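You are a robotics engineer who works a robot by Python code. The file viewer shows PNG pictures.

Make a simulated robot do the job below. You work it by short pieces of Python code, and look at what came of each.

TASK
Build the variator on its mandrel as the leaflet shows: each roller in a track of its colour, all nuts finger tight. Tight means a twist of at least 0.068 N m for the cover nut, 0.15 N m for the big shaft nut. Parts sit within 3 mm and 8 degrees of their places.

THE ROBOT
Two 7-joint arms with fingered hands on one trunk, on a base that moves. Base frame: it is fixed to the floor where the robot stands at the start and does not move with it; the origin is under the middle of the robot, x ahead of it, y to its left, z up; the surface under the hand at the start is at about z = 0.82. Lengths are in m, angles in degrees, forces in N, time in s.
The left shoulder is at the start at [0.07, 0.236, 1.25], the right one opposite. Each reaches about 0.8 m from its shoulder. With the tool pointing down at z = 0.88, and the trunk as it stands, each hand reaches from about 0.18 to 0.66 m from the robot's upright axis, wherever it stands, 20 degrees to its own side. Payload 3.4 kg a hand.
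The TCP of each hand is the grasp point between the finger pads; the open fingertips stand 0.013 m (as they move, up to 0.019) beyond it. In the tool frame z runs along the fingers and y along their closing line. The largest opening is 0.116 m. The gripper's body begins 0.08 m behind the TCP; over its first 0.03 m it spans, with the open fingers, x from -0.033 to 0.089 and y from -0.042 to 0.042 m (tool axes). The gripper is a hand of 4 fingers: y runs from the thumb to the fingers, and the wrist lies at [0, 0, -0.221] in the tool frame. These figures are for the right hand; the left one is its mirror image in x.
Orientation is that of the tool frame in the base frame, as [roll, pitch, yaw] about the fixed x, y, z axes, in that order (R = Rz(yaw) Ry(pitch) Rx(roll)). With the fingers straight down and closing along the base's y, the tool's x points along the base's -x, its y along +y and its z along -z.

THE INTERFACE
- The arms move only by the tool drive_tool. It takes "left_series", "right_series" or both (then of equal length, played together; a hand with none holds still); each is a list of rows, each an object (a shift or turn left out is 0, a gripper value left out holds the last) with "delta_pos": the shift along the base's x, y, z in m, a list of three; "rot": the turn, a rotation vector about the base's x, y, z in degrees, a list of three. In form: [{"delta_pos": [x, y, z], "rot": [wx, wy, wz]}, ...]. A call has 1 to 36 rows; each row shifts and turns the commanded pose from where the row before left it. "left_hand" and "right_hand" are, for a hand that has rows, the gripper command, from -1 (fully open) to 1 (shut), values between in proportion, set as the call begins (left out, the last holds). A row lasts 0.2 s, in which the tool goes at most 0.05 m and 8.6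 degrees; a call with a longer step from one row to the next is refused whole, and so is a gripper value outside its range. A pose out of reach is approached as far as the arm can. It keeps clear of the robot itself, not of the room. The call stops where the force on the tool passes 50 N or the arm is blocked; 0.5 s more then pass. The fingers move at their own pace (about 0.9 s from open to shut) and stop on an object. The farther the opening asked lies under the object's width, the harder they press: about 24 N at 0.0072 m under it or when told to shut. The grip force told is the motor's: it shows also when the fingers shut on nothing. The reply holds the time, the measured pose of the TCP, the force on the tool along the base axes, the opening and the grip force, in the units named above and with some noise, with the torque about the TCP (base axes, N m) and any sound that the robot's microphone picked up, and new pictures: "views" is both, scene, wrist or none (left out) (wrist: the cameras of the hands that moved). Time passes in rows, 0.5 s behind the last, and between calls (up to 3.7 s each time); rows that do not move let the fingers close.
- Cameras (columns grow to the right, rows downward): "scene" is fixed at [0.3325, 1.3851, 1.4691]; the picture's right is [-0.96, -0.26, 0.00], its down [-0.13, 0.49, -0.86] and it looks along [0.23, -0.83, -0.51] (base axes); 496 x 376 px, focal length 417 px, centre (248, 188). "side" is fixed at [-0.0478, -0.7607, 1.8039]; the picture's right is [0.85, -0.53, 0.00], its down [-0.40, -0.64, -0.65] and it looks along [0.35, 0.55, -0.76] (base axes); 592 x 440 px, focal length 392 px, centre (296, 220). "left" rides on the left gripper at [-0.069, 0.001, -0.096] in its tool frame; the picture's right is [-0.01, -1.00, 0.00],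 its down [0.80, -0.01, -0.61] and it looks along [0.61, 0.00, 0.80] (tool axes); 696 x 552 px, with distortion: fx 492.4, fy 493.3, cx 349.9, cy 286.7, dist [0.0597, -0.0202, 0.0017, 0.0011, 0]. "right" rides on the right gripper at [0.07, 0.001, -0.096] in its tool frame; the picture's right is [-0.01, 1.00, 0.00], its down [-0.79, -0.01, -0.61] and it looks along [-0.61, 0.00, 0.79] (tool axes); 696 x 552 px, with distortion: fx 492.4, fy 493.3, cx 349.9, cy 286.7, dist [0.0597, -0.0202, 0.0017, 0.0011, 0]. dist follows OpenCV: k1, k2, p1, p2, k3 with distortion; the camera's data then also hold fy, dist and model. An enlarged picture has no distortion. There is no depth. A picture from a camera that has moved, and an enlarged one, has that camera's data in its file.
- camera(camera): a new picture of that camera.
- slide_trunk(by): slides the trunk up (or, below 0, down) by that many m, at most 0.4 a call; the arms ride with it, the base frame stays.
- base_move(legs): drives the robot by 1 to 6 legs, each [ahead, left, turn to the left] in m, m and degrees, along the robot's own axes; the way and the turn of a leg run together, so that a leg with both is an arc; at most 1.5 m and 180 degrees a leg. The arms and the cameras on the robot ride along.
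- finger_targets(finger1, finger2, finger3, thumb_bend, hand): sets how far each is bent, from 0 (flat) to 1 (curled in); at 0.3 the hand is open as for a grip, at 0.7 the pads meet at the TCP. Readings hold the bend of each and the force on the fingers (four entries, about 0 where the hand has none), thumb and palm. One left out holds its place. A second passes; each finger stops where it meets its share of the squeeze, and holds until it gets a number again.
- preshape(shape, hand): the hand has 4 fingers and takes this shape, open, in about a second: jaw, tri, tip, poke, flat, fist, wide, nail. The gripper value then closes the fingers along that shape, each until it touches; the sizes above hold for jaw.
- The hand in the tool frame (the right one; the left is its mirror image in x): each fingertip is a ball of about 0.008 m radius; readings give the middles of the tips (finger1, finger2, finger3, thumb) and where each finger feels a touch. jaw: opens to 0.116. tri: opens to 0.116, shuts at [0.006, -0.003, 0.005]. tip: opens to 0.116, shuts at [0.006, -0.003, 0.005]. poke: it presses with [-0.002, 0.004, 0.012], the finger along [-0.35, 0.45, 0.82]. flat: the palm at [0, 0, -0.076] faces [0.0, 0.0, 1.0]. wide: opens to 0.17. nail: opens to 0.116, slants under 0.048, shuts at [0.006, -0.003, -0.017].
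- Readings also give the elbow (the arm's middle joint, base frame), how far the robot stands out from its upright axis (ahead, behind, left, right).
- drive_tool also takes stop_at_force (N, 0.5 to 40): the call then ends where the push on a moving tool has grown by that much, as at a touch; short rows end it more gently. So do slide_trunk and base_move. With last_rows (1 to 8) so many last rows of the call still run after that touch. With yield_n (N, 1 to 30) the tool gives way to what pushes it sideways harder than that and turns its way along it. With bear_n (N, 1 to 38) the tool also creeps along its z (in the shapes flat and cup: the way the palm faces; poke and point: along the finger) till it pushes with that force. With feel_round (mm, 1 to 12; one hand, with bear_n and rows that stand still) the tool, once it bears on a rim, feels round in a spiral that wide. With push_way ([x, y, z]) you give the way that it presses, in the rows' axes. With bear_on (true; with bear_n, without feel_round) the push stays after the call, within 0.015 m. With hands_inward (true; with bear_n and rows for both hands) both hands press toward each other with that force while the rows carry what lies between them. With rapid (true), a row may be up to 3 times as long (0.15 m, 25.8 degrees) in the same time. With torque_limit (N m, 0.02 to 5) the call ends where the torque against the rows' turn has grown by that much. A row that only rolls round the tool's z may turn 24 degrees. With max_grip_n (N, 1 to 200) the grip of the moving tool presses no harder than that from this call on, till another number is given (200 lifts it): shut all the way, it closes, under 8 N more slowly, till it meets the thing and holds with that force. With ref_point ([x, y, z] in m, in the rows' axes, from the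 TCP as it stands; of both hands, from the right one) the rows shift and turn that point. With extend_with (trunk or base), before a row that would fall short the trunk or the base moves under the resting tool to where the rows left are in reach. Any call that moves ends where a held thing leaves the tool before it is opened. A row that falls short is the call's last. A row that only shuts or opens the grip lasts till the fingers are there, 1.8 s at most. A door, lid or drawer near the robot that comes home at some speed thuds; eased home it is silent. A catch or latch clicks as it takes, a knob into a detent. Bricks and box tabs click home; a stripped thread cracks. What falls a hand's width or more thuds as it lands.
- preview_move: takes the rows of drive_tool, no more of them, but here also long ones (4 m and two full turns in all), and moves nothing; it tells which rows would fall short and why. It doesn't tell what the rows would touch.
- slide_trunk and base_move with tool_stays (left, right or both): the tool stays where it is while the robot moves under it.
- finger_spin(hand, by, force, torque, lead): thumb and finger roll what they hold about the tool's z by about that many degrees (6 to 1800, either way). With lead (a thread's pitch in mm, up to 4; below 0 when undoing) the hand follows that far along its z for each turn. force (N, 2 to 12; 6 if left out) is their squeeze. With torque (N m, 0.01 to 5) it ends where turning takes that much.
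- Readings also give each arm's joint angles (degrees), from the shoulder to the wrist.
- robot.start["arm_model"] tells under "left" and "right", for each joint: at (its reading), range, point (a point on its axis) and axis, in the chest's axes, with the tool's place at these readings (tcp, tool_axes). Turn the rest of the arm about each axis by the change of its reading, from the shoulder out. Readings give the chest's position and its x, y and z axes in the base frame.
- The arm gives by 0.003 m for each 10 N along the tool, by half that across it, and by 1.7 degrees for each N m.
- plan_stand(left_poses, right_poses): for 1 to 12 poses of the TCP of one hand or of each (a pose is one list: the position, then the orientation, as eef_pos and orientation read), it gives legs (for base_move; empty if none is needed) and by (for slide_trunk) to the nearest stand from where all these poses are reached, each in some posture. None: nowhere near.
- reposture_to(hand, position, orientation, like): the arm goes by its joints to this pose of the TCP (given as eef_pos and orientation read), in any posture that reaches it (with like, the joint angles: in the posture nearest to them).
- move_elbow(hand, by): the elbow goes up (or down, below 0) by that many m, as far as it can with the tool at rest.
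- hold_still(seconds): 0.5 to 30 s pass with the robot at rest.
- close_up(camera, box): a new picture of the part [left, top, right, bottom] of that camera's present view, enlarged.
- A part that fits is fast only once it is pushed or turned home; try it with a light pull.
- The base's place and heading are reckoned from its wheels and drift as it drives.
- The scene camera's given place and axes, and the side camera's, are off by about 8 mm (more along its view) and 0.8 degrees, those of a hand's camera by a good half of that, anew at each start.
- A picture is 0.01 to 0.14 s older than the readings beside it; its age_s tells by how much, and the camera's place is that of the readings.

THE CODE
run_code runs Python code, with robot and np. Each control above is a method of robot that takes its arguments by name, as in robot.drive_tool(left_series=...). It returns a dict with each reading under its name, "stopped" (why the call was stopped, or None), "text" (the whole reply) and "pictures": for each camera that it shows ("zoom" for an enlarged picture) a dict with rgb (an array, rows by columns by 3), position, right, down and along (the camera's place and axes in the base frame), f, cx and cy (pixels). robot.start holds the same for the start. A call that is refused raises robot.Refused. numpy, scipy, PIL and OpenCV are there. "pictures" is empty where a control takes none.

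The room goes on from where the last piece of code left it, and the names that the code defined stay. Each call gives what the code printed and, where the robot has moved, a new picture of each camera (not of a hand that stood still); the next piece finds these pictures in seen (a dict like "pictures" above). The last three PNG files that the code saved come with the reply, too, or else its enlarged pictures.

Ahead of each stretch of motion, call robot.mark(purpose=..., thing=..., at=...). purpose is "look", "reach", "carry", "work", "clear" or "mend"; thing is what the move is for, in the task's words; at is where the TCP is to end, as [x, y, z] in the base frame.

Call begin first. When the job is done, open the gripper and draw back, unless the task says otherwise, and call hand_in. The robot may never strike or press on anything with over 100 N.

Request:
begin()

```text
The code runs in /workdir/runs/start0.
t: 0.0
left_eef_pos: [0.3351, 0.337, 1.1598]
left_orientation: [-179.8, -0.1, 180.0]
left_contact_force: [0.1, 0.4, -0.5]
left_moment: [-0.02, -0.03, -0.02]
left_width: 0.1158
left_gripper_force: 0.1
left_shape: jaw
left_bend: [0.3, 0.3, 0.3, 0.3]
left_finger forces: [0.0, 0.1, 0.1, 0.0, 0.0, 0.0]
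left_fingertips: [[-0.0188, 0.0658, 0.0047], [0.0193, 0.0662, 0.0054], [0.0192, -0.0653, 0.0057], [-0.0193, -0.0661, 0.0052]]
left_joint angles: [54.6, 84.1, -25.6, 127.1, -74.4, 115.0, -45.5]
left_elbow: [0.1157, 0.5085, 1.2477]
right_eef_pos: [0.5432, -0.002, 1.1991]
right_orientation: [-179.9, -0.1, 180.0]
right_contact_force: [-0.7, -1.1, 0.0]
right_moment: [-0.02, 0.02, -0.03]
right_width: 0.1157
right_gripper_force: 0.1
right_shape: jaw
right_bend: [0.3, 0.3, 0.3, 0.3]
right_finger forces: [0.1, 0.0, 0.0, 0.0, 0.1, 0.1]
right_fingertips: [[0.0195, 0.0659, 0.005], [-0.0192, 0.0653, 0.0054], [-0.0187, -0.0664, 0.0046], [0.0191, -0.0665, 0.0052]]
right_joint angles: [118.7, -1.3, -108.6, 47.5, -56.5, 96.2, 136.0]
right_elbow: [0.3148, -0.2033, 1.3734]
trunk travel left (down, up): [-0.756, 0.184]
robot x, y, heading: [-0.0012, 0.0008, -0.2]
stands out: [0.593, 0.263, 0.577, 0.293]
chest position: [0.0034, 0.0012, 1.2494]
chest axes: [[1.0, 0.0, -0.0025], [0.0, 1.0, -0.0015], [0.0025, 0.0015, 1.0]]
at 0 s; pictures: scene, right, left, side
```

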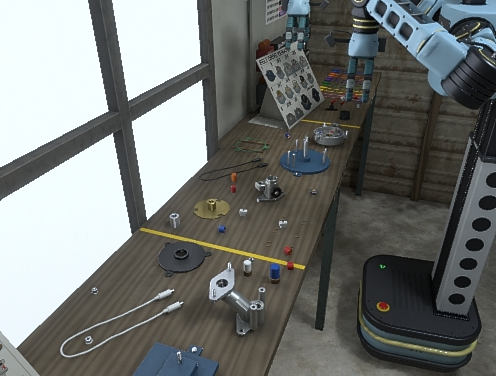

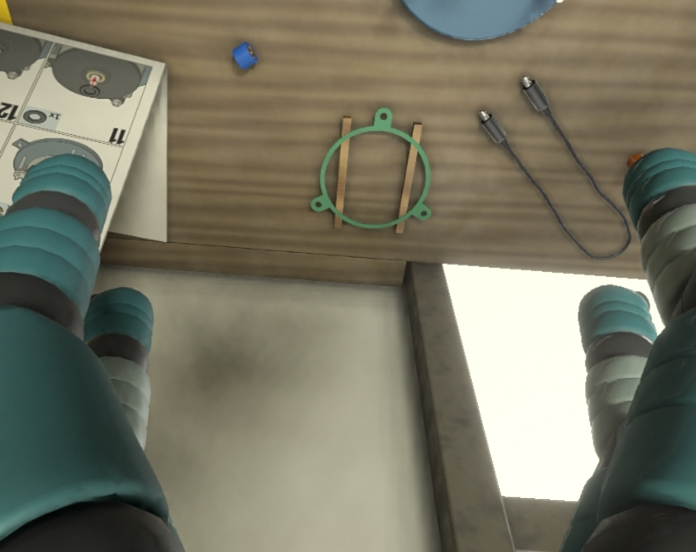

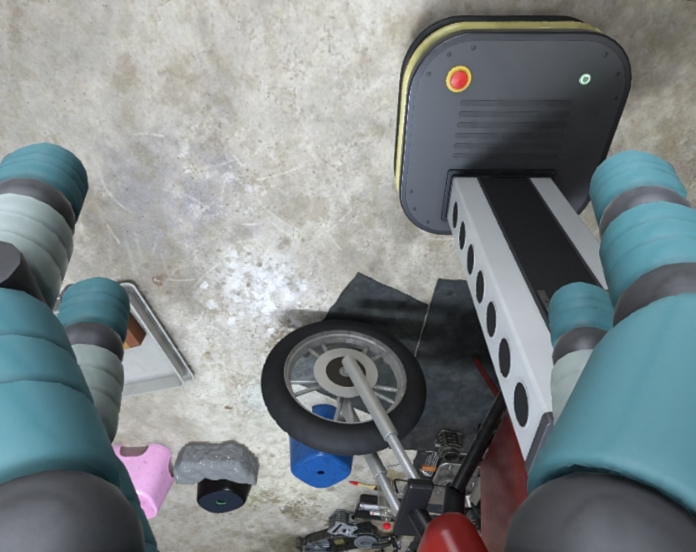

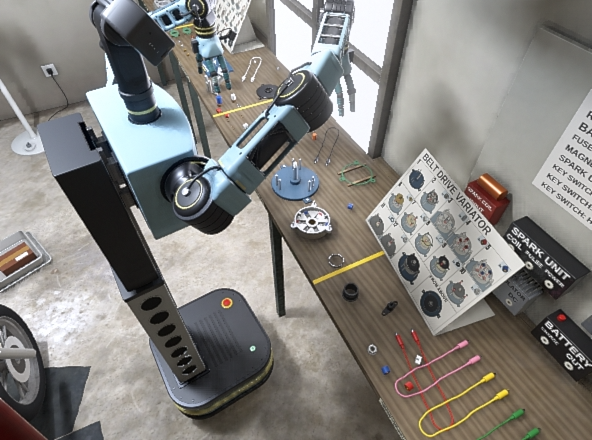

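```python
from PIL import Image
import cv2
print(robot.start.keys())
print(robot.start["arm_model"])
def zoom(cam, box, name):
    r = robot.close_up(camera=cam, box=box)
    p = r["pictures"]["zoom"]
    Image.fromarray(p["rgb"]).save(name)
    return p
z1 = zoom("side",[360,140,530,340],"z1.png")
print({k:v for k,v in z1.items() if k!='rgb'}, z1['rgb'].shape)
z2 = zoom("scene",[240,35,350,135],"z2.png")
z3 = zoom("side",[260,140,400,280],"z3.png")
```

```text
dict_keys(['stopped', 'text', 't', 'left_eef_pos', 'left_orientation', 'left_contact_force', 'left_moment', 'left_width', 'left_gripper_force', 'left_shape', 'left_bend', 'left_finger forces', 'left_fingertips', 'left_joint angles', 'left_elbow', 'right_eef_pos', 'right_orientation', 'right_contact_force', 'right_moment', 'right_width', 'right_gripper_force', 'right_shape', 'right_bend', 'right_finger forces', 'right_fingertips', 'right_joint angles', 'right_elbow', 'trunk travel left (down, up)', 'robot x, y, heading', 'stands out', 'chest position', 'chest axes', 'pictures', 'arm_model'])
{'left': {'at': [54.57, 84.08, -25.58, 127.11, -74.36, 115.02, -45.48], 'range': [[-66.0, 170.0], [-23.0, 147.0], [-147.0, 147.0], [2.0, 144.0], [-164.0, 164.0], [-115.0, 115.0], [-172.0, 172.0]], 'point': [[0.0668, 0.1673, 0.0005], [0.0668, 0.2342, 0.0006], [0.0737, 0.3158, -0.0042], [0.1149, 0.505, -0.0013], [0.1944, 0.4651, 0.047], [0.3274, 0.3338, 0.1346], [0.3276, 0.3339, 0.0796]], 'axis': [[0.0, -1.0, -0.0015], [0.5776, -0.0012, 0.8163], [-0.0843, -0.9947, 0.0581], [0.483, -0.0918, -0.8708], [-0.6442, 0.6363, -0.4244], [0.7013, 0.7128, 0.0043], [-0.0041, -0.002, 1.0]], 'slides': [False, False, False, False, False, False, False], 'tcp': [0.3283, 0.3342, -0.0868], 'tool_axes': [[-1.0, 0.0002, -0.0041], [0.0002, 1.0, 0.002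], [0.0041, 0.002, -1.0]]}, 'right': {'at': [118.68, -1.31, -108.56, 47.52, -56.48, 96.25, 135.95], 'range': [[-66.0, 170.0], [-23.0, 147.0], [-147.0, 147.0], [2.0, 144.0], [-164.0, 164.0], [-115.0, 115.0], [-172.0, 172.0]], 'point': [[0.0668, -0.1711, 0.0], [0.0668, -0.238, -0.0001], [0.1387, -0.2361, 0.0395], [0.3102, -0.2047, 0.1235], [0.3932, -0.1532, 0.1502], [0.5358, -0.0058, 0.1736], [0.536, -0.0057, 0.1186]], 'axis': [[0.0, -1.0, -0.0015], [0.4821, 0.0013, -0.8761], [0.8759, 0.0222, 0.482], [-0.4634, 0.317, 0.8275], [0.6906, 0.7143, 0.1132], [-0.7188, 0.6952, -0.0015], [0.0041, 0.0021, -1.0]], 'slides': [False, False, False, False, False, False, False], 'tcp': [0.5367, -0.0054, -0.0478], 'tool_axes': [[-1.0, 0.0, -0.0041], [0.0, 1.0, 0.0021], [0.0041, 0.0021, -1.0]]}}
{'position': array([-0.0478, -0.7607,  1.8039]), 'right': array([ 0.8459, -0.5334,  0.    ]), 'down': array([-0.4045, -0.6414, -0.6519]), 'along': array([ 0.3477,  0.5514, -0.7583]), 'f': 862.4, 'cx': -31.8, 'cy': 176.0, 'age_s': 0.054} (440, 592, 3)
at 0 s; pictures: z1.png, z2.png, z3.png
```

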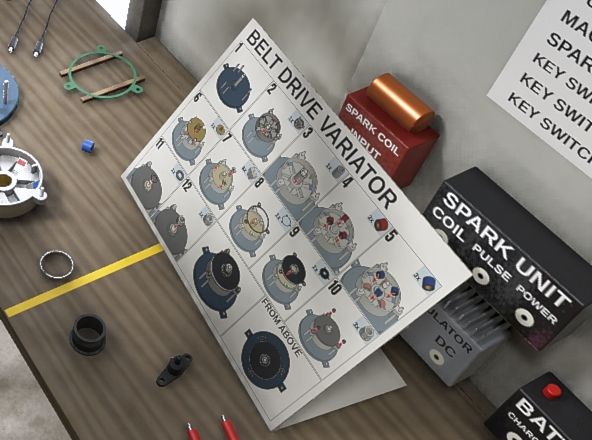

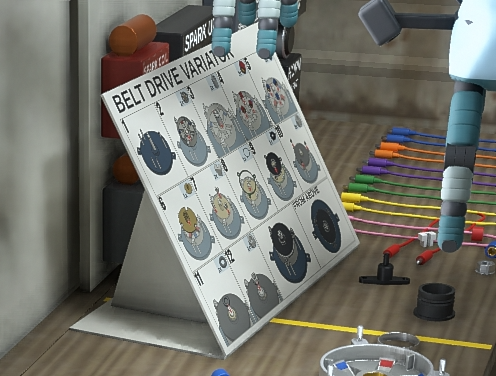

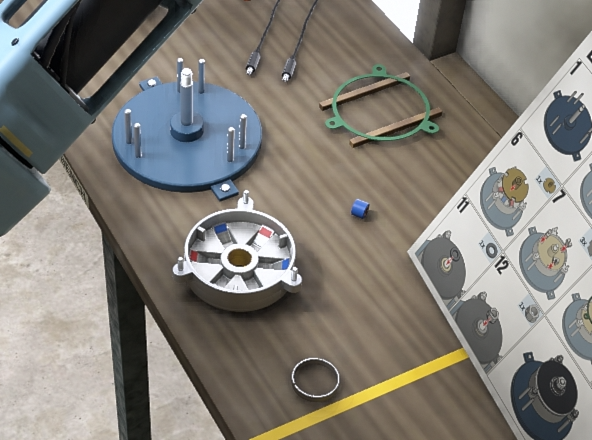

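```python
def zoomq(cam, box):
    return robot.close_up(camera=cam, box=box)["pictures"]["zoom"]
def proj(p, P):
    P=np.atleast_2d(P)-p['position']
    z=P@p['along']
    return np.stack([p['cx']+p['f']*(P@p['right'])/z, p['cy']+p['f']*(P@p['down'])/z],1)
def ray(p,u,v):
    d=np.array(p['along'])+np.array(p['right'])*(u-p['cx'])/p['f']+np.array(p['down'])*(v-p['cy'])/p['f']
    return d/np.linalg.norm(d)
def onz(p,u,v,z):
    d=ray(p,u,v); o=np.array(p['position'])
    return o+d*(z-o[2])/d[2]
# mosaic side camera of leaflet at 6x
def mosaic(cam, box, s=6, W=None):
    l,t,r,b=box
    W,H = {'side':(592,440),'scene':(496,376),'left':(696,552),'right':(696,552)}[cam]
    base=robot.camera(camera=cam)['pictures'][cam]
    out=np.zeros((int((b-t)*s),int((r-l)*s),3),np.uint8)
    w=W/s; h=H/s
    y=t
    while y<b:
        x=l
        while x<r:
            x0=min(x,W-w); y0=min(y,H-h)
            p=zoomq(cam,[x0,y0,x0+w,y0+h])
            k=p['f']/base['f']
            # out pixel = (u_base - l)*s ; u_base = (u-cx)/k+cx0
            M=np.array([[s/k,0,((-p['cx'])/k+base['cx']-l)*s],[0,s/k,((-p['cy'])/k+base['cy']-t)*s]])
            wp=cv2.warpAffine(p['rgb'],M,(out.shape[1],out.shape[0]))
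            m=cv2.warpAffine(np.ones(p['rgb'].shape[:2],np.uint8)*255,M,(out.shape[1],out.shape[0]))==255
            out[m]=wp[m]
            x+=w-2
        y+=h-2
    q=dict(base); q['rgb']=out; q['f']=base['f']*s; q['cx']=(base['cx']-l)*s; q['cy']=(base['cy']-t)*s
    return q
ms=mosaic('side',[360,140,530,340])
Image.fromarray(ms['rgb']).save('m.png')
src=np.array([[254,18],[474,274],[271,428],[121,175]],np.float32)
src=np.array([[(u-z1['cx'])/z1['f']*ms['f']+ms['cx'],(v-z1['cy'])/z1['f']*ms['f']+ms['cy']] for u,v in src],np.float32)
Hh=cv2.getPerspectiveTransform(src,np.array([[0,0],[1500,0],[1500,1150],[0,1150]],np.float32))
rect=cv2.warpPerspective(ms['rgb'],Hh,(1500,1150),flags=cv2.INTER_CUBIC)
Image.fromarray(rect).save('rect.png')
```

```text
at 0 s; pictures: m.png, rect.png
```

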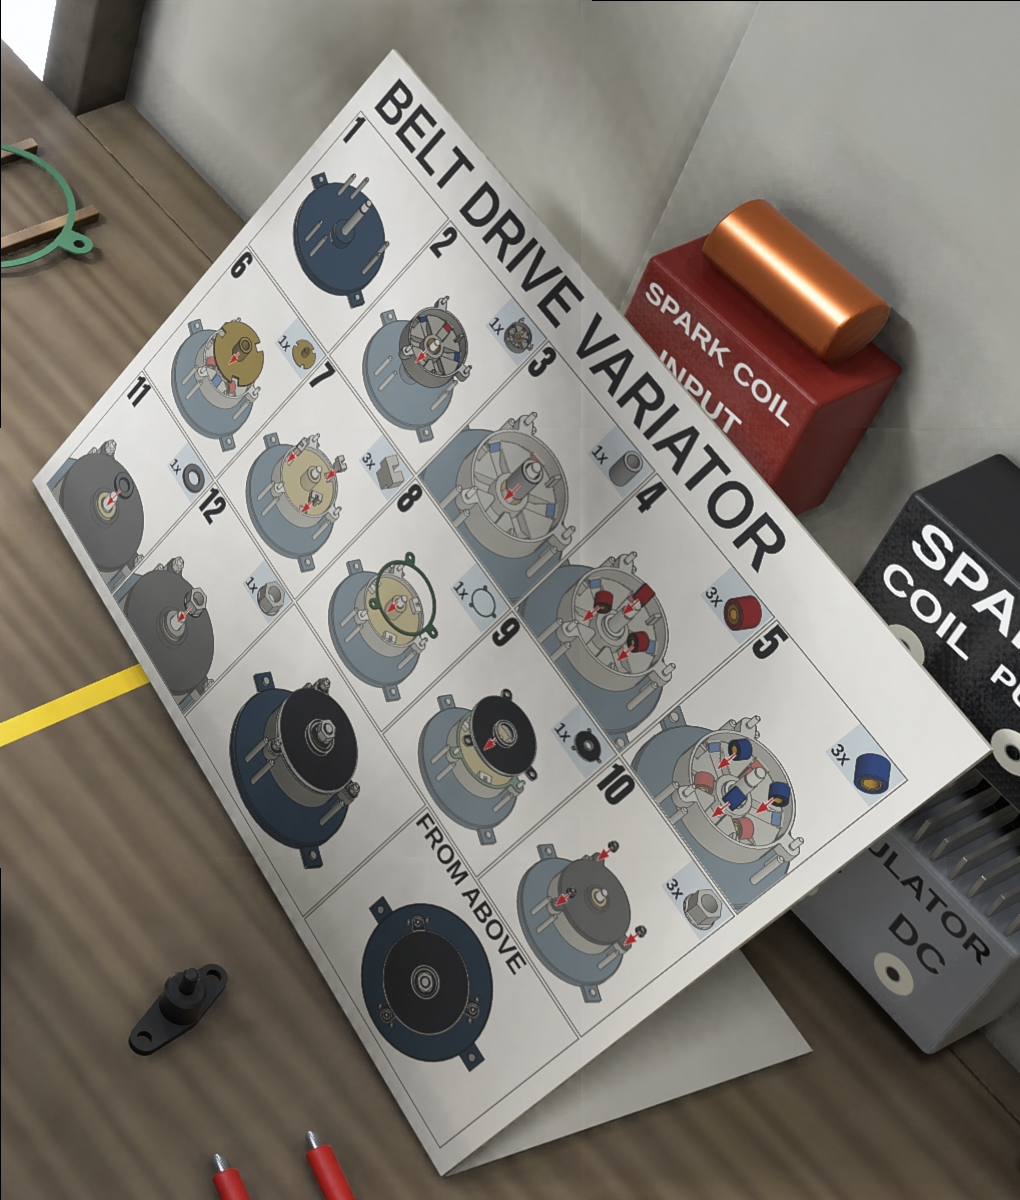

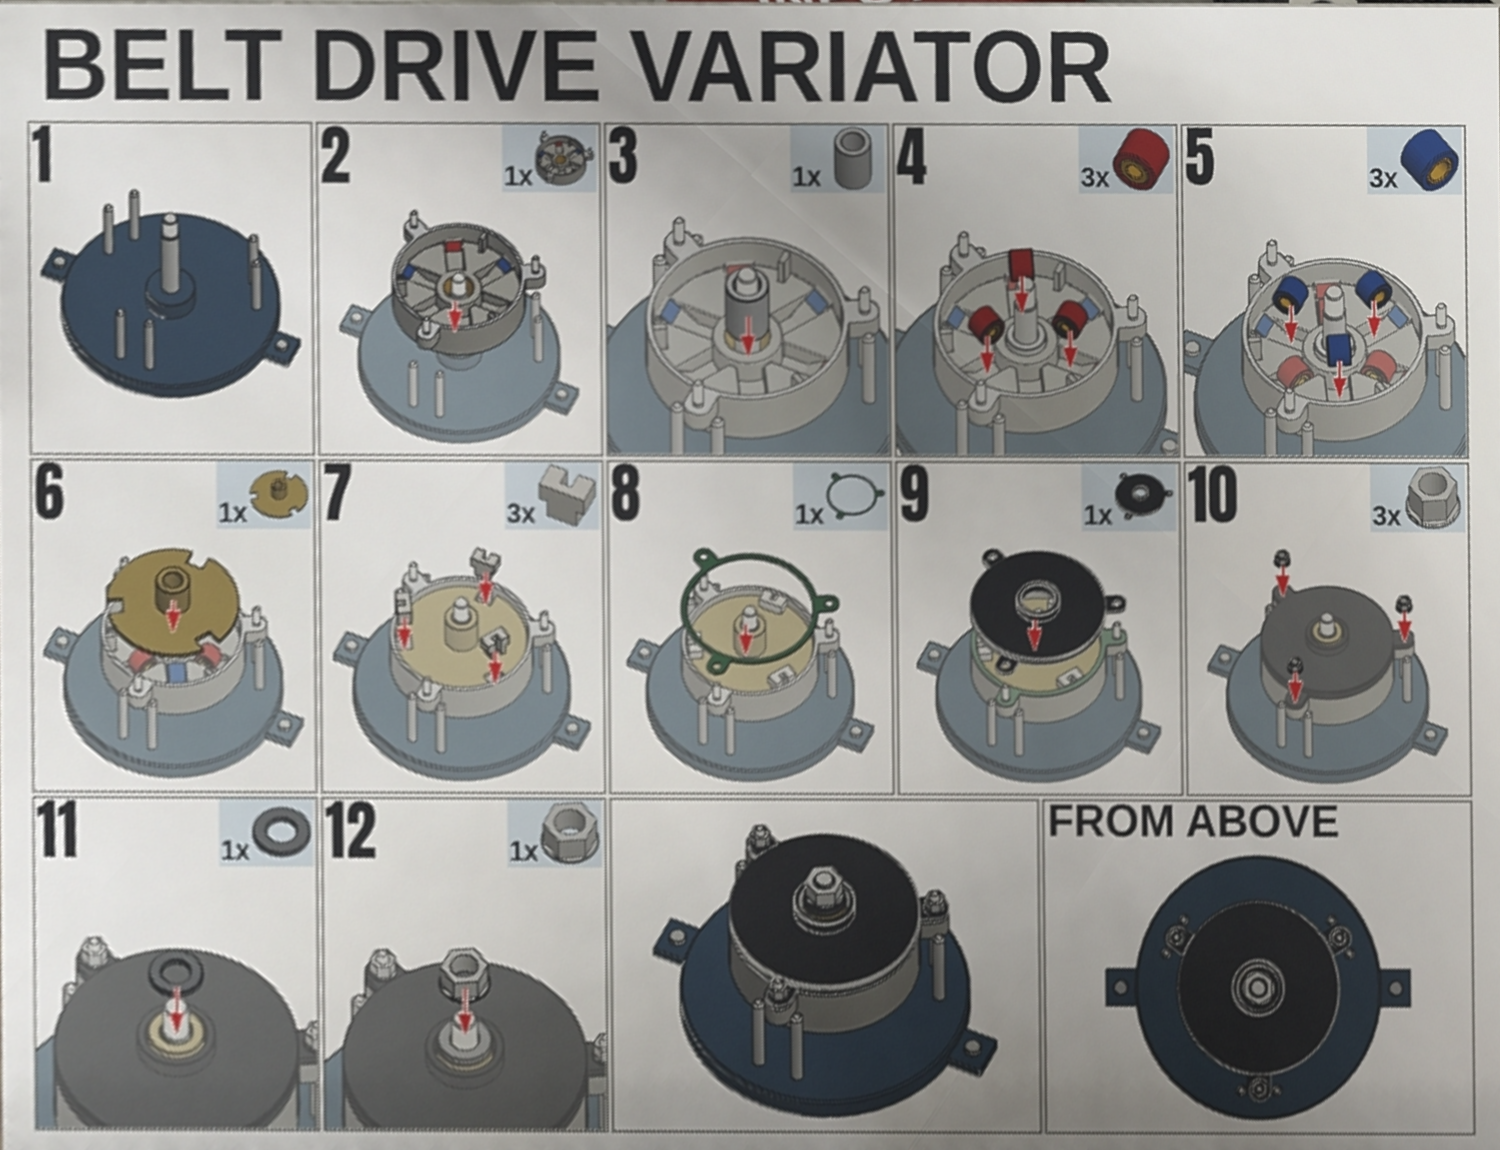

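```python
sc1=mosaic('scene',[130,110,370,300])
Image.fromarray(sc1['rgb']).save('sc1.png')
sc2=mosaic('scene',[40,230,310,376],s=5)
Image.fromarray(sc2['rgb']).save('sc2.png')
sd1=mosaic('side',[260,110,440,400],s=5)
Image.fromarray(sd1['rgb']).save('sd1.png')
```

```text
at 0 s; pictures: sc1.png, sc2.png, sd1.png
```

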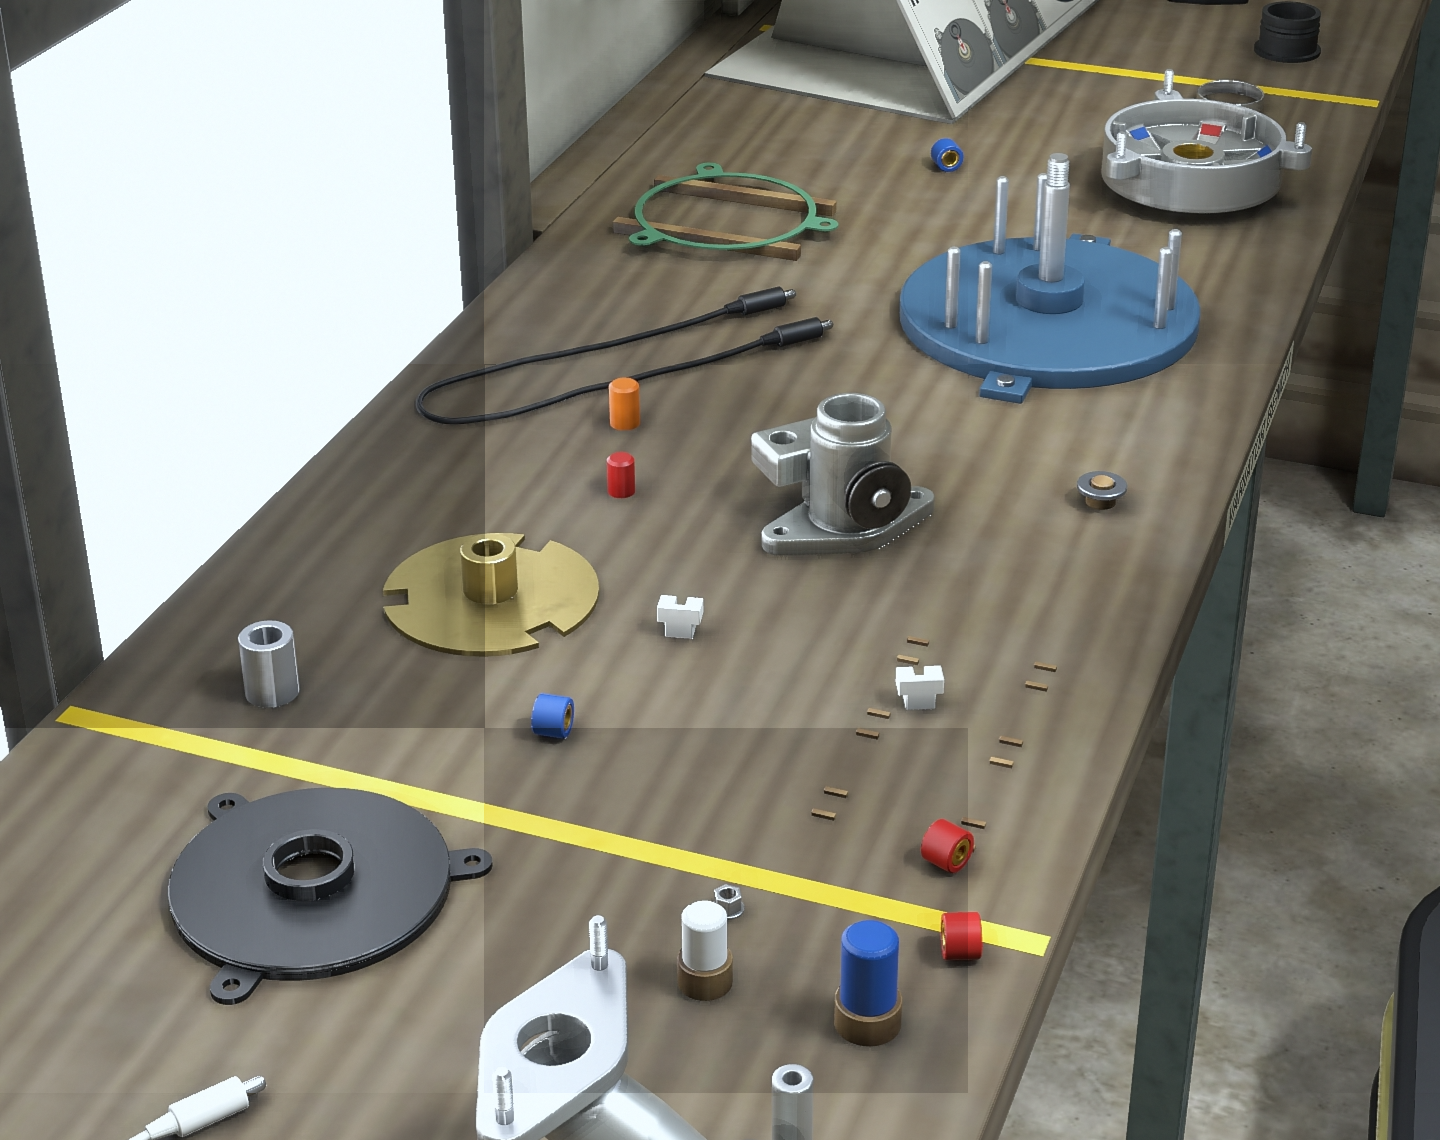

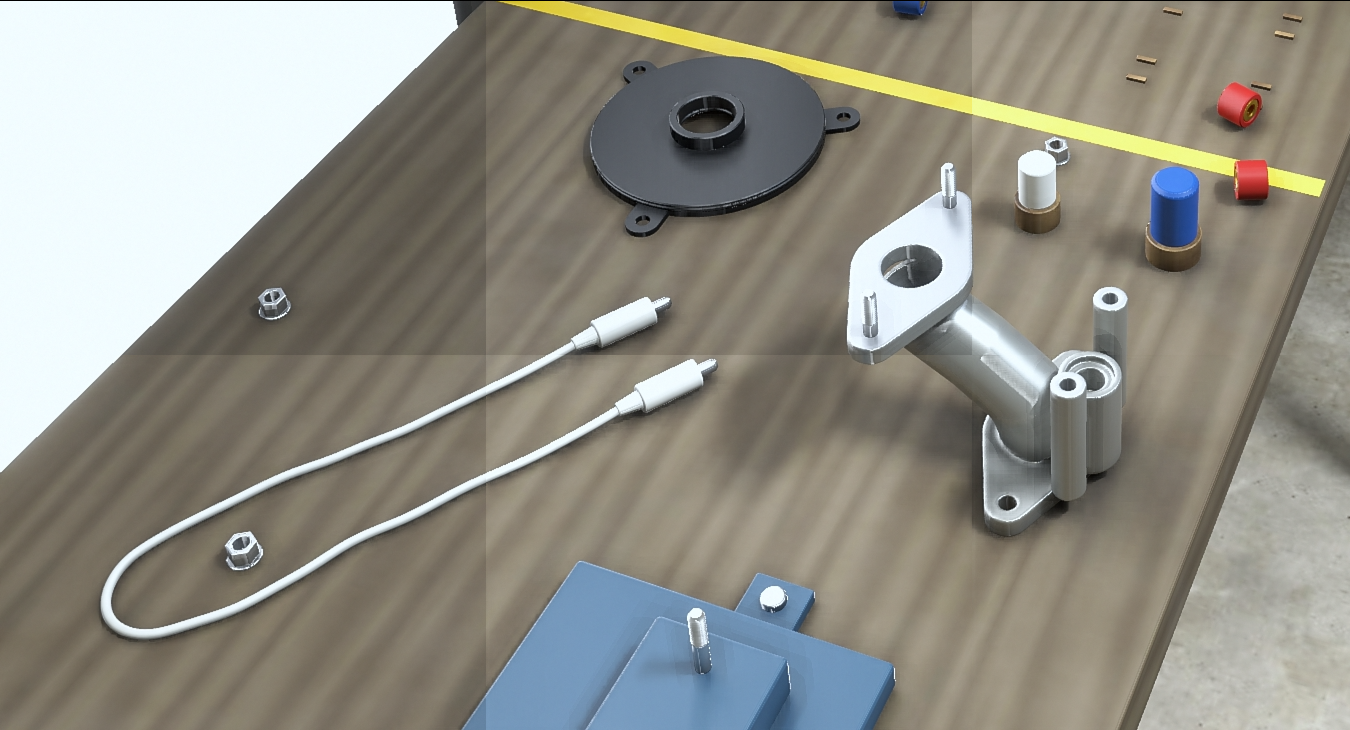

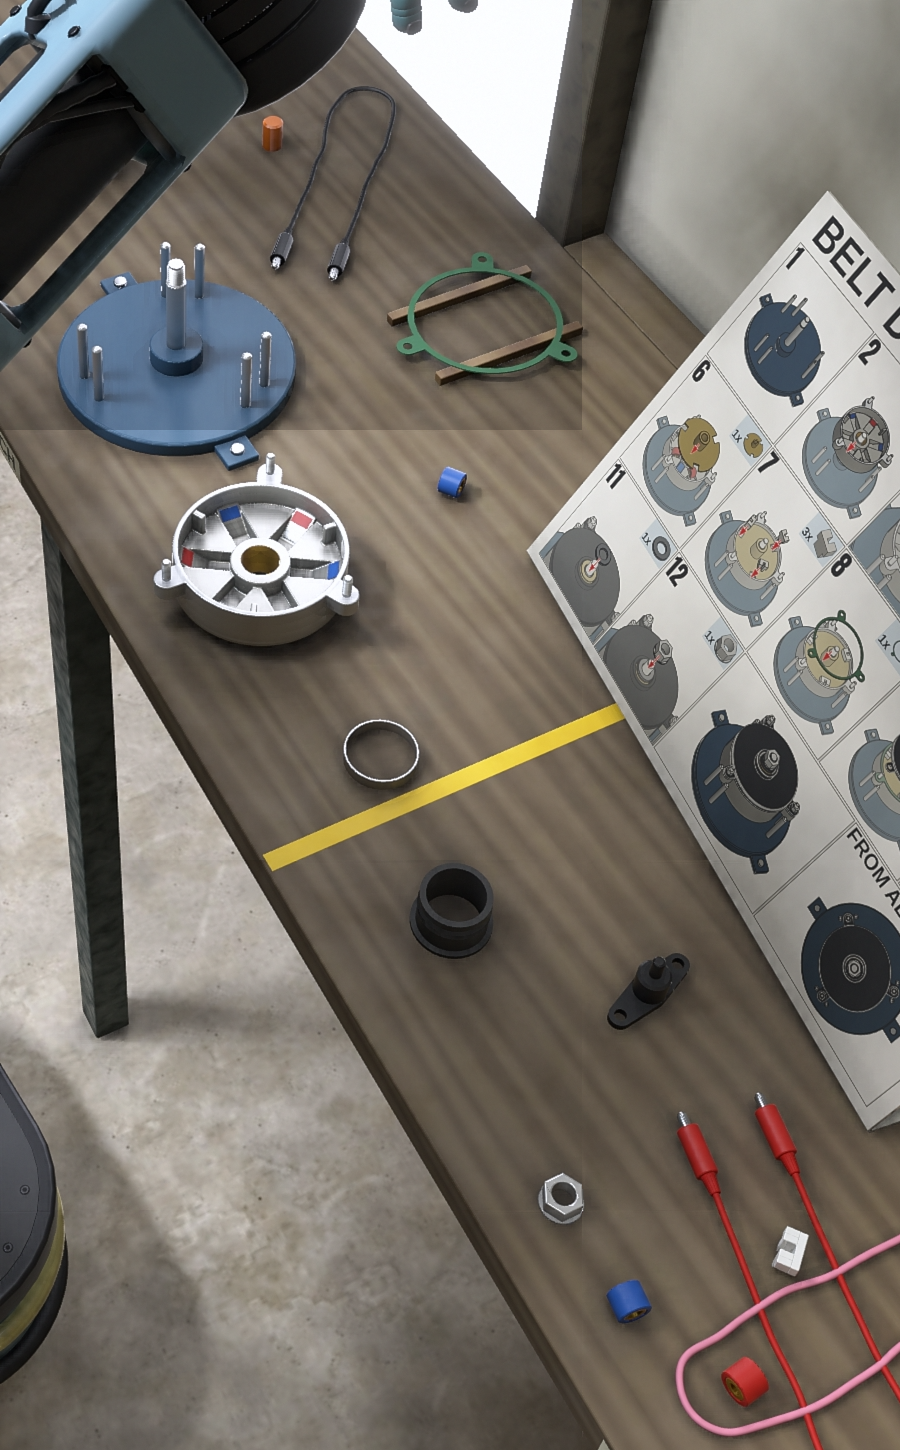

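```python
sd2=mosaic('side',[160,0,340,150],s=6)
Image.fromarray(sd2['rgb']).save('sd2.png')
sd3=mosaic('side',[340,310,592,440],s=5)
Image.fromarray(sd3['rgb']).save('sd3.png')
ZT=0.82
def tri(obs):
    A=np.zeros((3,3));b=np.zeros(3)
    for p,u,v in obs:
        d=ray(p,u,v);M=np.eye(3)-np.outer(d,d);A+=M;b+=M@np.array(p['position'])
    X=np.linalg.solve(A,b)
    return X,[np.linalg.norm(np.cross(X-np.array(p['position']),ray(p,u,v))) for p,u,v in obs]
np.set_printoptions(precision=4,suppress=True,linewidth=160)
print('shaft top',tri([(sc1,1058,157),(sd1,176,264)]))
print('blue1',tri([(sc1,947,155),(sd1,453,483)]))
print('orange',tri([(sc1,624,385),(sd1,273,121)]))
print('bush',tri([(sc1,1192,151),(sd1,261,558)]))
print('screwA',tri([(sc1,1006,380),(sd1,121,281)]))
print('screwB',tri([(sc1,1088,238),(sd1,237,448)]))
for n,p,u,v,z in [('sleeve',sc1,270,690,0),('plate',sc1,490,590,0.003),('sl1',sc1,680,620,0.008),('sl2',sc1,919,690,0.008),('blue2',sc1,552,716,0.01),('red1',sc1,947,846,0.01),('red2',sc1,961,936,0.01),('washer',sc1,1101,485,0.012),('cover',sc1,310,880,0.005),('nut1',sc1,728,903,0.005),('nut2',sc2,273,305,0.005),('nut3',sc2,243,552,0.005),('gasket',sd1,485,320,0.006),('bignut',sd1,561,1198,0.008),('blue3',sd1,629,1301,0.01),('red3',sd1,745,1381,0.01),('sl3',sd1,790,1251,0.008),('edge',sc1,1050,945,0),('edge',sd1,266,862,0),('edge',sd1,600,1440,0),('edge',sc2,1130,700,0),('back',sc1,60,712,0)]:
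    print(n,onz(p,u,v,ZT+z))
```

```text
shaft top (array([0.4864, 0.1006, 0.9176]), [np.float64(0.006044464449740611), np.float64(0.006044464449740683)])
blue1 (array([ 0.5815, -0.099 ,  0.8254]), [np.float64(0.006757085169958558), np.float64(0.006757085169958507)])
orange (array([0.6865, 0.2771, 0.8409]), [np.float64(0.008628920574949005), np.float64(0.008628920574948828)])
bush (array([ 0.4259, -0.0979,  0.845 ]), [np.float64(0.005781135396519646), np.float64(0.00578113539651945)])
screwA (array([0.4957, 0.1951, 0.8264]), [np.float64(0.007559350995516039), np.float64(0.007559350995515958)])
screwB (array([0.4759, 0.0061, 0.8264]), [np.float64(0.006230843155159196), np.float64(0.0062308431551591804)])
sleeve [0.7579 0.5612 0.82  ]
plate [0.689  0.4636 0.823 ]
sl1 [0.5941 0.4715 0.828 ]
sl2 [0.4781 0.4968 0.828 ]
blue2 [0.6264 0.5598 0.83  ]
red1 [0.4463 0.6017 0.83  ]
red2 [0.4313 0.6535 0.83  ]
washer [0.4235 0.3076 0.832 ]
cover [0.6868 0.6826 0.825 ]
nut1 [0.5235 0.6526 0.825 ]
nut2 [0.8222 0.8367 0.825 ]
nut3 [0.76   0.9531 0.825 ]
gasket [0.7078 0.0191 0.826 ]
bignut [ 0.3314 -0.5245  0.828 ]
blue3 [ 0.3256 -0.5835  0.83  ]
red3 [ 0.3476 -0.6424  0.83  ]
sl3 [ 0.4112 -0.6072  0.828 ]
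edge [0.3987 0.6381 0.82  ]
edge [ 0.3179 -0.2746  0.82  ]
edge [ 0.2744 -0.6246  0.82  ]
edge [0.4251 0.9235 0.82  ]
back [0.84   0.6006 0.82  ]
at 0 s; pictures: sd2.png, sd3.png
```

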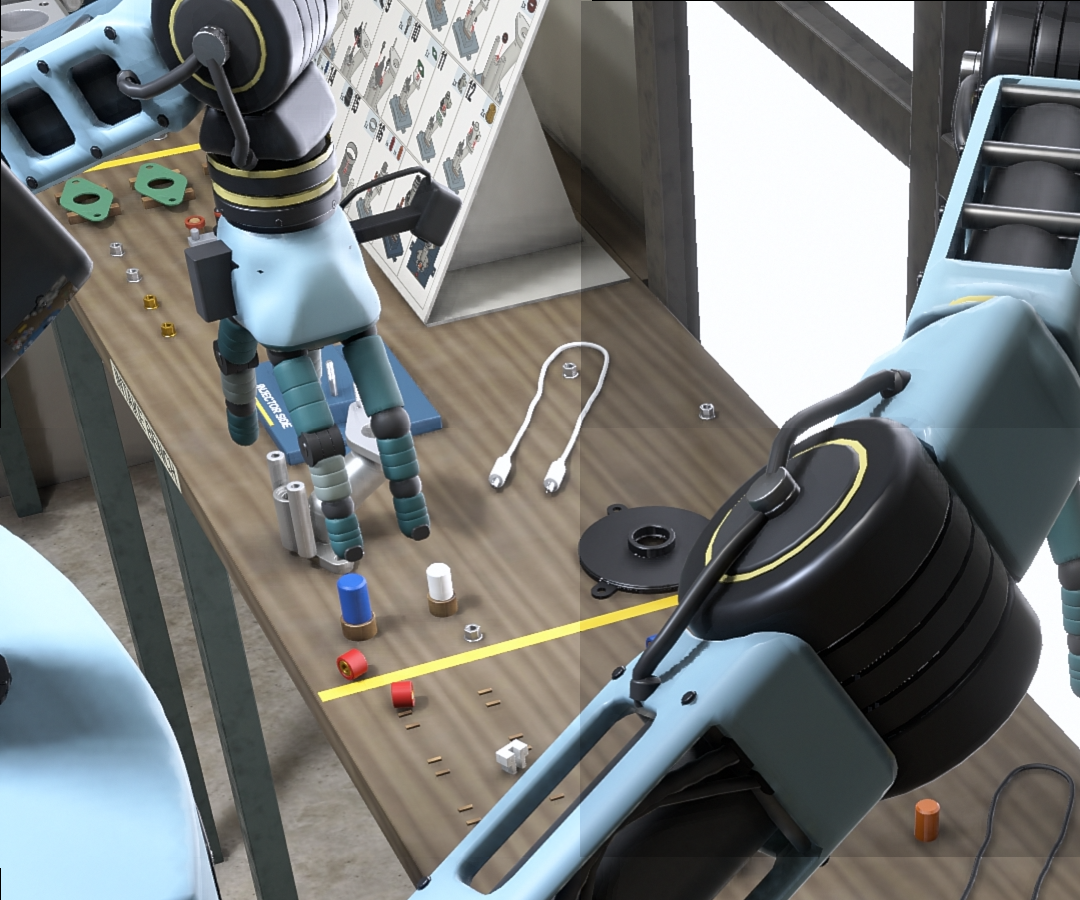

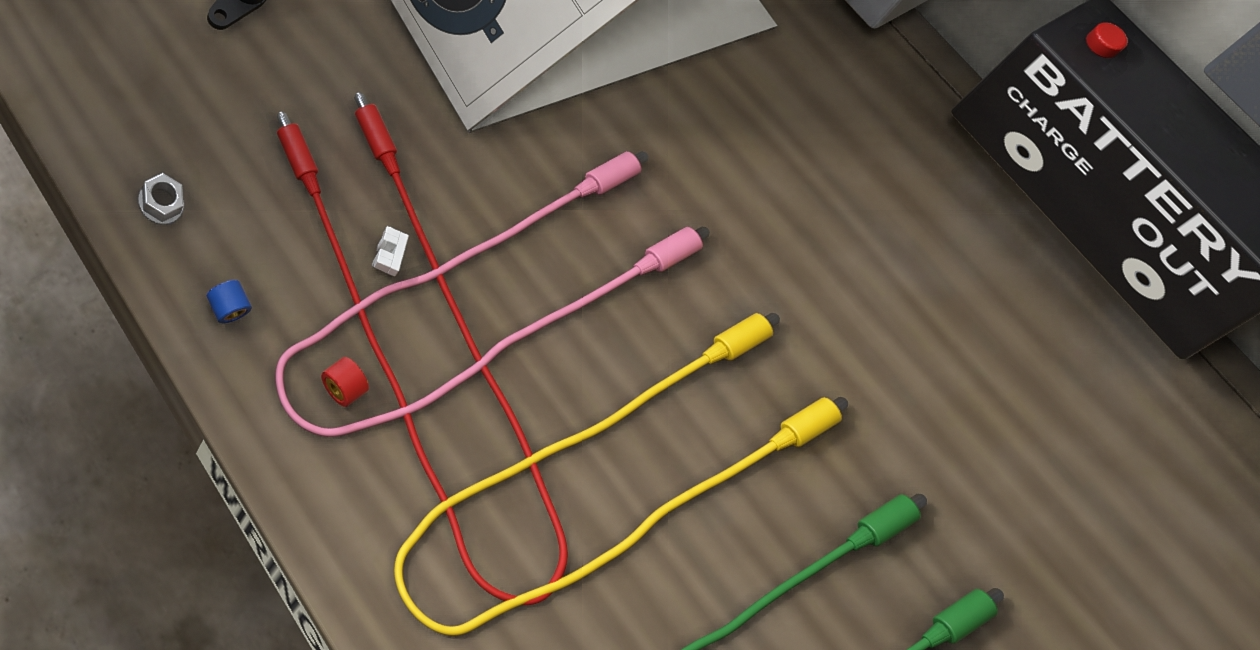

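```python
import time
r=robot.camera(camera='right')
print(r.keys()); print(r['text'])
print({k:v for k,v in r['pictures']['right'].items() if k!='rgb'})
S=robot.camera(camera='scene')['pictures']['scene']; D=robot.camera(camera='side')['pictures']['side']
Image.fromarray(cv2.resize(S['rgb'],None,fx=3,fy=3,interpolation=cv2.INTER_CUBIC)).save('a.png')
Image.fromarray(cv2.resize(D['rgb'],None,fx=2.5,fy=2.5,interpolation=cv2.INTER_CUBIC)).save('b.png')
print('leg scene',onz(S,320,328,0),onz(S,359,196,0))
print('leg side',onz(D,281,316,0), onz(D,207,143,0), onz(D,216,152,0))
for i in range(5):
    r=robot.camera(camera='right'); print(r.get('right_eef_pos'),r.get('right_orientation'), r['pictures']['right']['position'], r['pictures']['right']['along'])
```

```text
dict_keys(['stopped', 'text', 'taken', 'pictures'])
taken
{'position': array([0.471 , 0.0007, 1.2947]), 'right': array([ 0.0082,  1.    , -0.0005]), 'down': array([ 0.7949, -0.0062,  0.6066]), 'along': array([ 0.6066, -0.0054, -0.7949]), 'f': 492.4, 'cx': 349.9, 'cy': 286.7, 'fy': 493.3, 'dist': array([ 0.0597, -0.0202,  0.0017,  0.0011,  0.    ]), 'model': 'radial', 'age_s': 0.036}
leg scene [0.3593 0.0732 0.    ] [ 0.2386 -1.1121  0.    ]
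leg side [ 0.3772  0.0543 -0.    ] [0.6251 1.5248 0.    ] [ 0.6378  1.3963 -0.    ]
None None [0.471  0.0007 1.2947] [ 0.6066 -0.0054 -0.7949]
None None [0.471  0.0007 1.2947] [ 0.6066 -0.0054 -0.7949]
None None [0.471  0.0007 1.2947] [ 0.6066 -0.0054 -0.7949]
None None [0.471  0.0007 1.2947] [ 0.6066 -0.0054 -0.7949]
None None [0.471  0.0007 1.2947] [ 0.6066 -0.0054 -0.7949]
at 0 s; pictures: a.png, b.png
```

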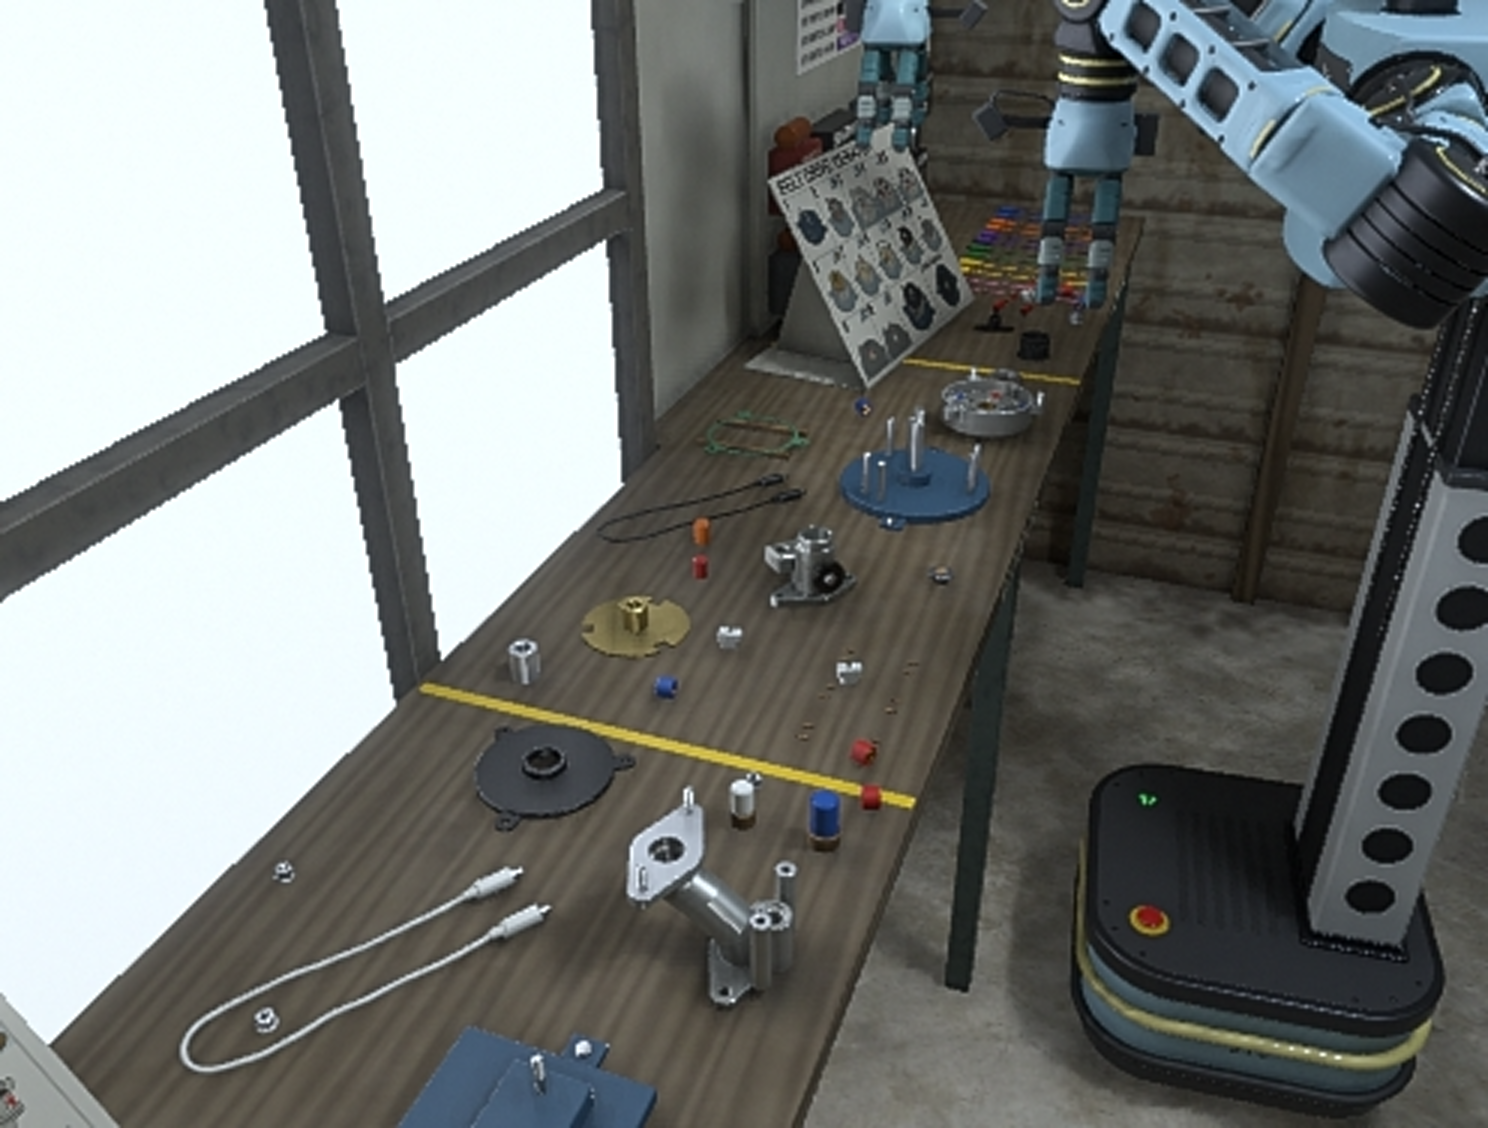

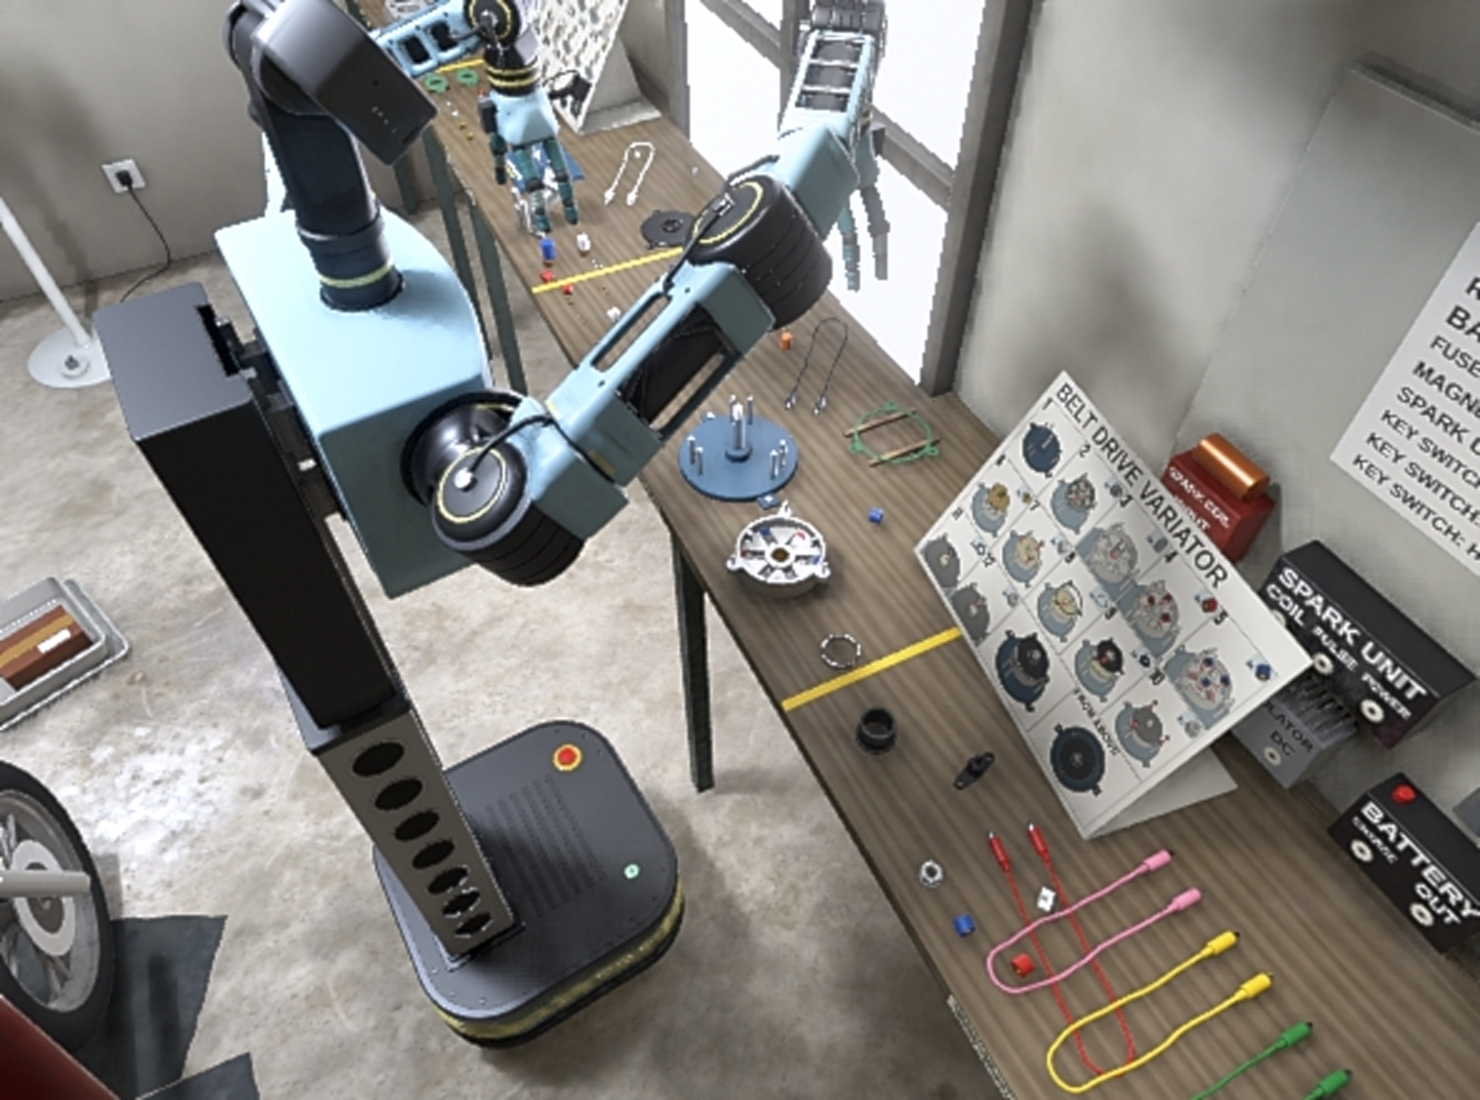

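```python
from scipy.spatial.transform import Rotation as Rot
from scipy.optimize import least_squares
def ortho(p,cx,cy,z,half,n=900,grid=0.01):
    # image: up = +x, left = +y
    s=2*half/n
    jj,ii=np.meshgrid(np.arange(n),np.arange(n))
    X=cx+half-(ii+0.5)*s; Y=cy+half-(jj+0.5)*s
    uv=proj(p,np.stack([X.ravel(),Y.ravel(),np.full(n*n,z)],1)).astype(np.float32)
    im=cv2.remap(p['rgb'],uv[:,0].reshape(n,n),uv[:,1].reshape(n,n),cv2.INTER_CUBIC)
    if grid:
        ov=im.copy()
        for g in np.arange(np.ceil((cx-half)/grid),np.floor((cx+half)/grid)+1):
            i=int(round((cx+half-g*grid)/s-0.5)); cv2.line(ov,(0,i),(n,i),(0,255,255),1); cv2.putText(im,'%.0f'%(g*grid*1000),(2,i-2),0,0.4,(255,255,0),1);cv2.putText(ov,'%.0f'%(g*grid*1000),(2,i-2),0,0.4,(255,255,0),1)
        for g in np.arange(np.ceil((cy-half)/grid),np.floor((cy+half)/grid)+1):
            j=int(round((cy+half-g*grid)/s-0.5)); cv2.line(ov,(j,0),(j,n),(0,255,255),1); cv2.putText(im,'%.0f'%(g*grid*1000),(j+2,12),0,0.4,(255,255,0),1);cv2.putText(ov,'%.0f'%(g*grid*1000),(j+2,12),0,0.4,(255,255,0),1)
        im=cv2.addWeighted(im,0.75,ov,0.25,0)
    return im
def save(im,name): Image.fromarray(np.ascontiguousarray(im)).save(name)
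zh=zoomq('side',[282,192,342,244]); save(cv2.resize(zh['rgb'],None,fx=2,fy=2,interpolation=cv2.INTER_CUBIC),'a.png')
zh2=zoomq('scene',[300,115,360,155]); save(cv2.resize(zh2['rgb'],None,fx=2,fy=2,interpolation=cv2.INTER_CUBIC),'b.png')
save(np.hstack([ortho(sd1,0.43,-0.1,0.852,0.08,800),ortho(sd1,0.49,0.1,0.828,0.11,800)]),'c.png')
```

```text
at 0 s; pictures: a.png, b.png, c.png
```

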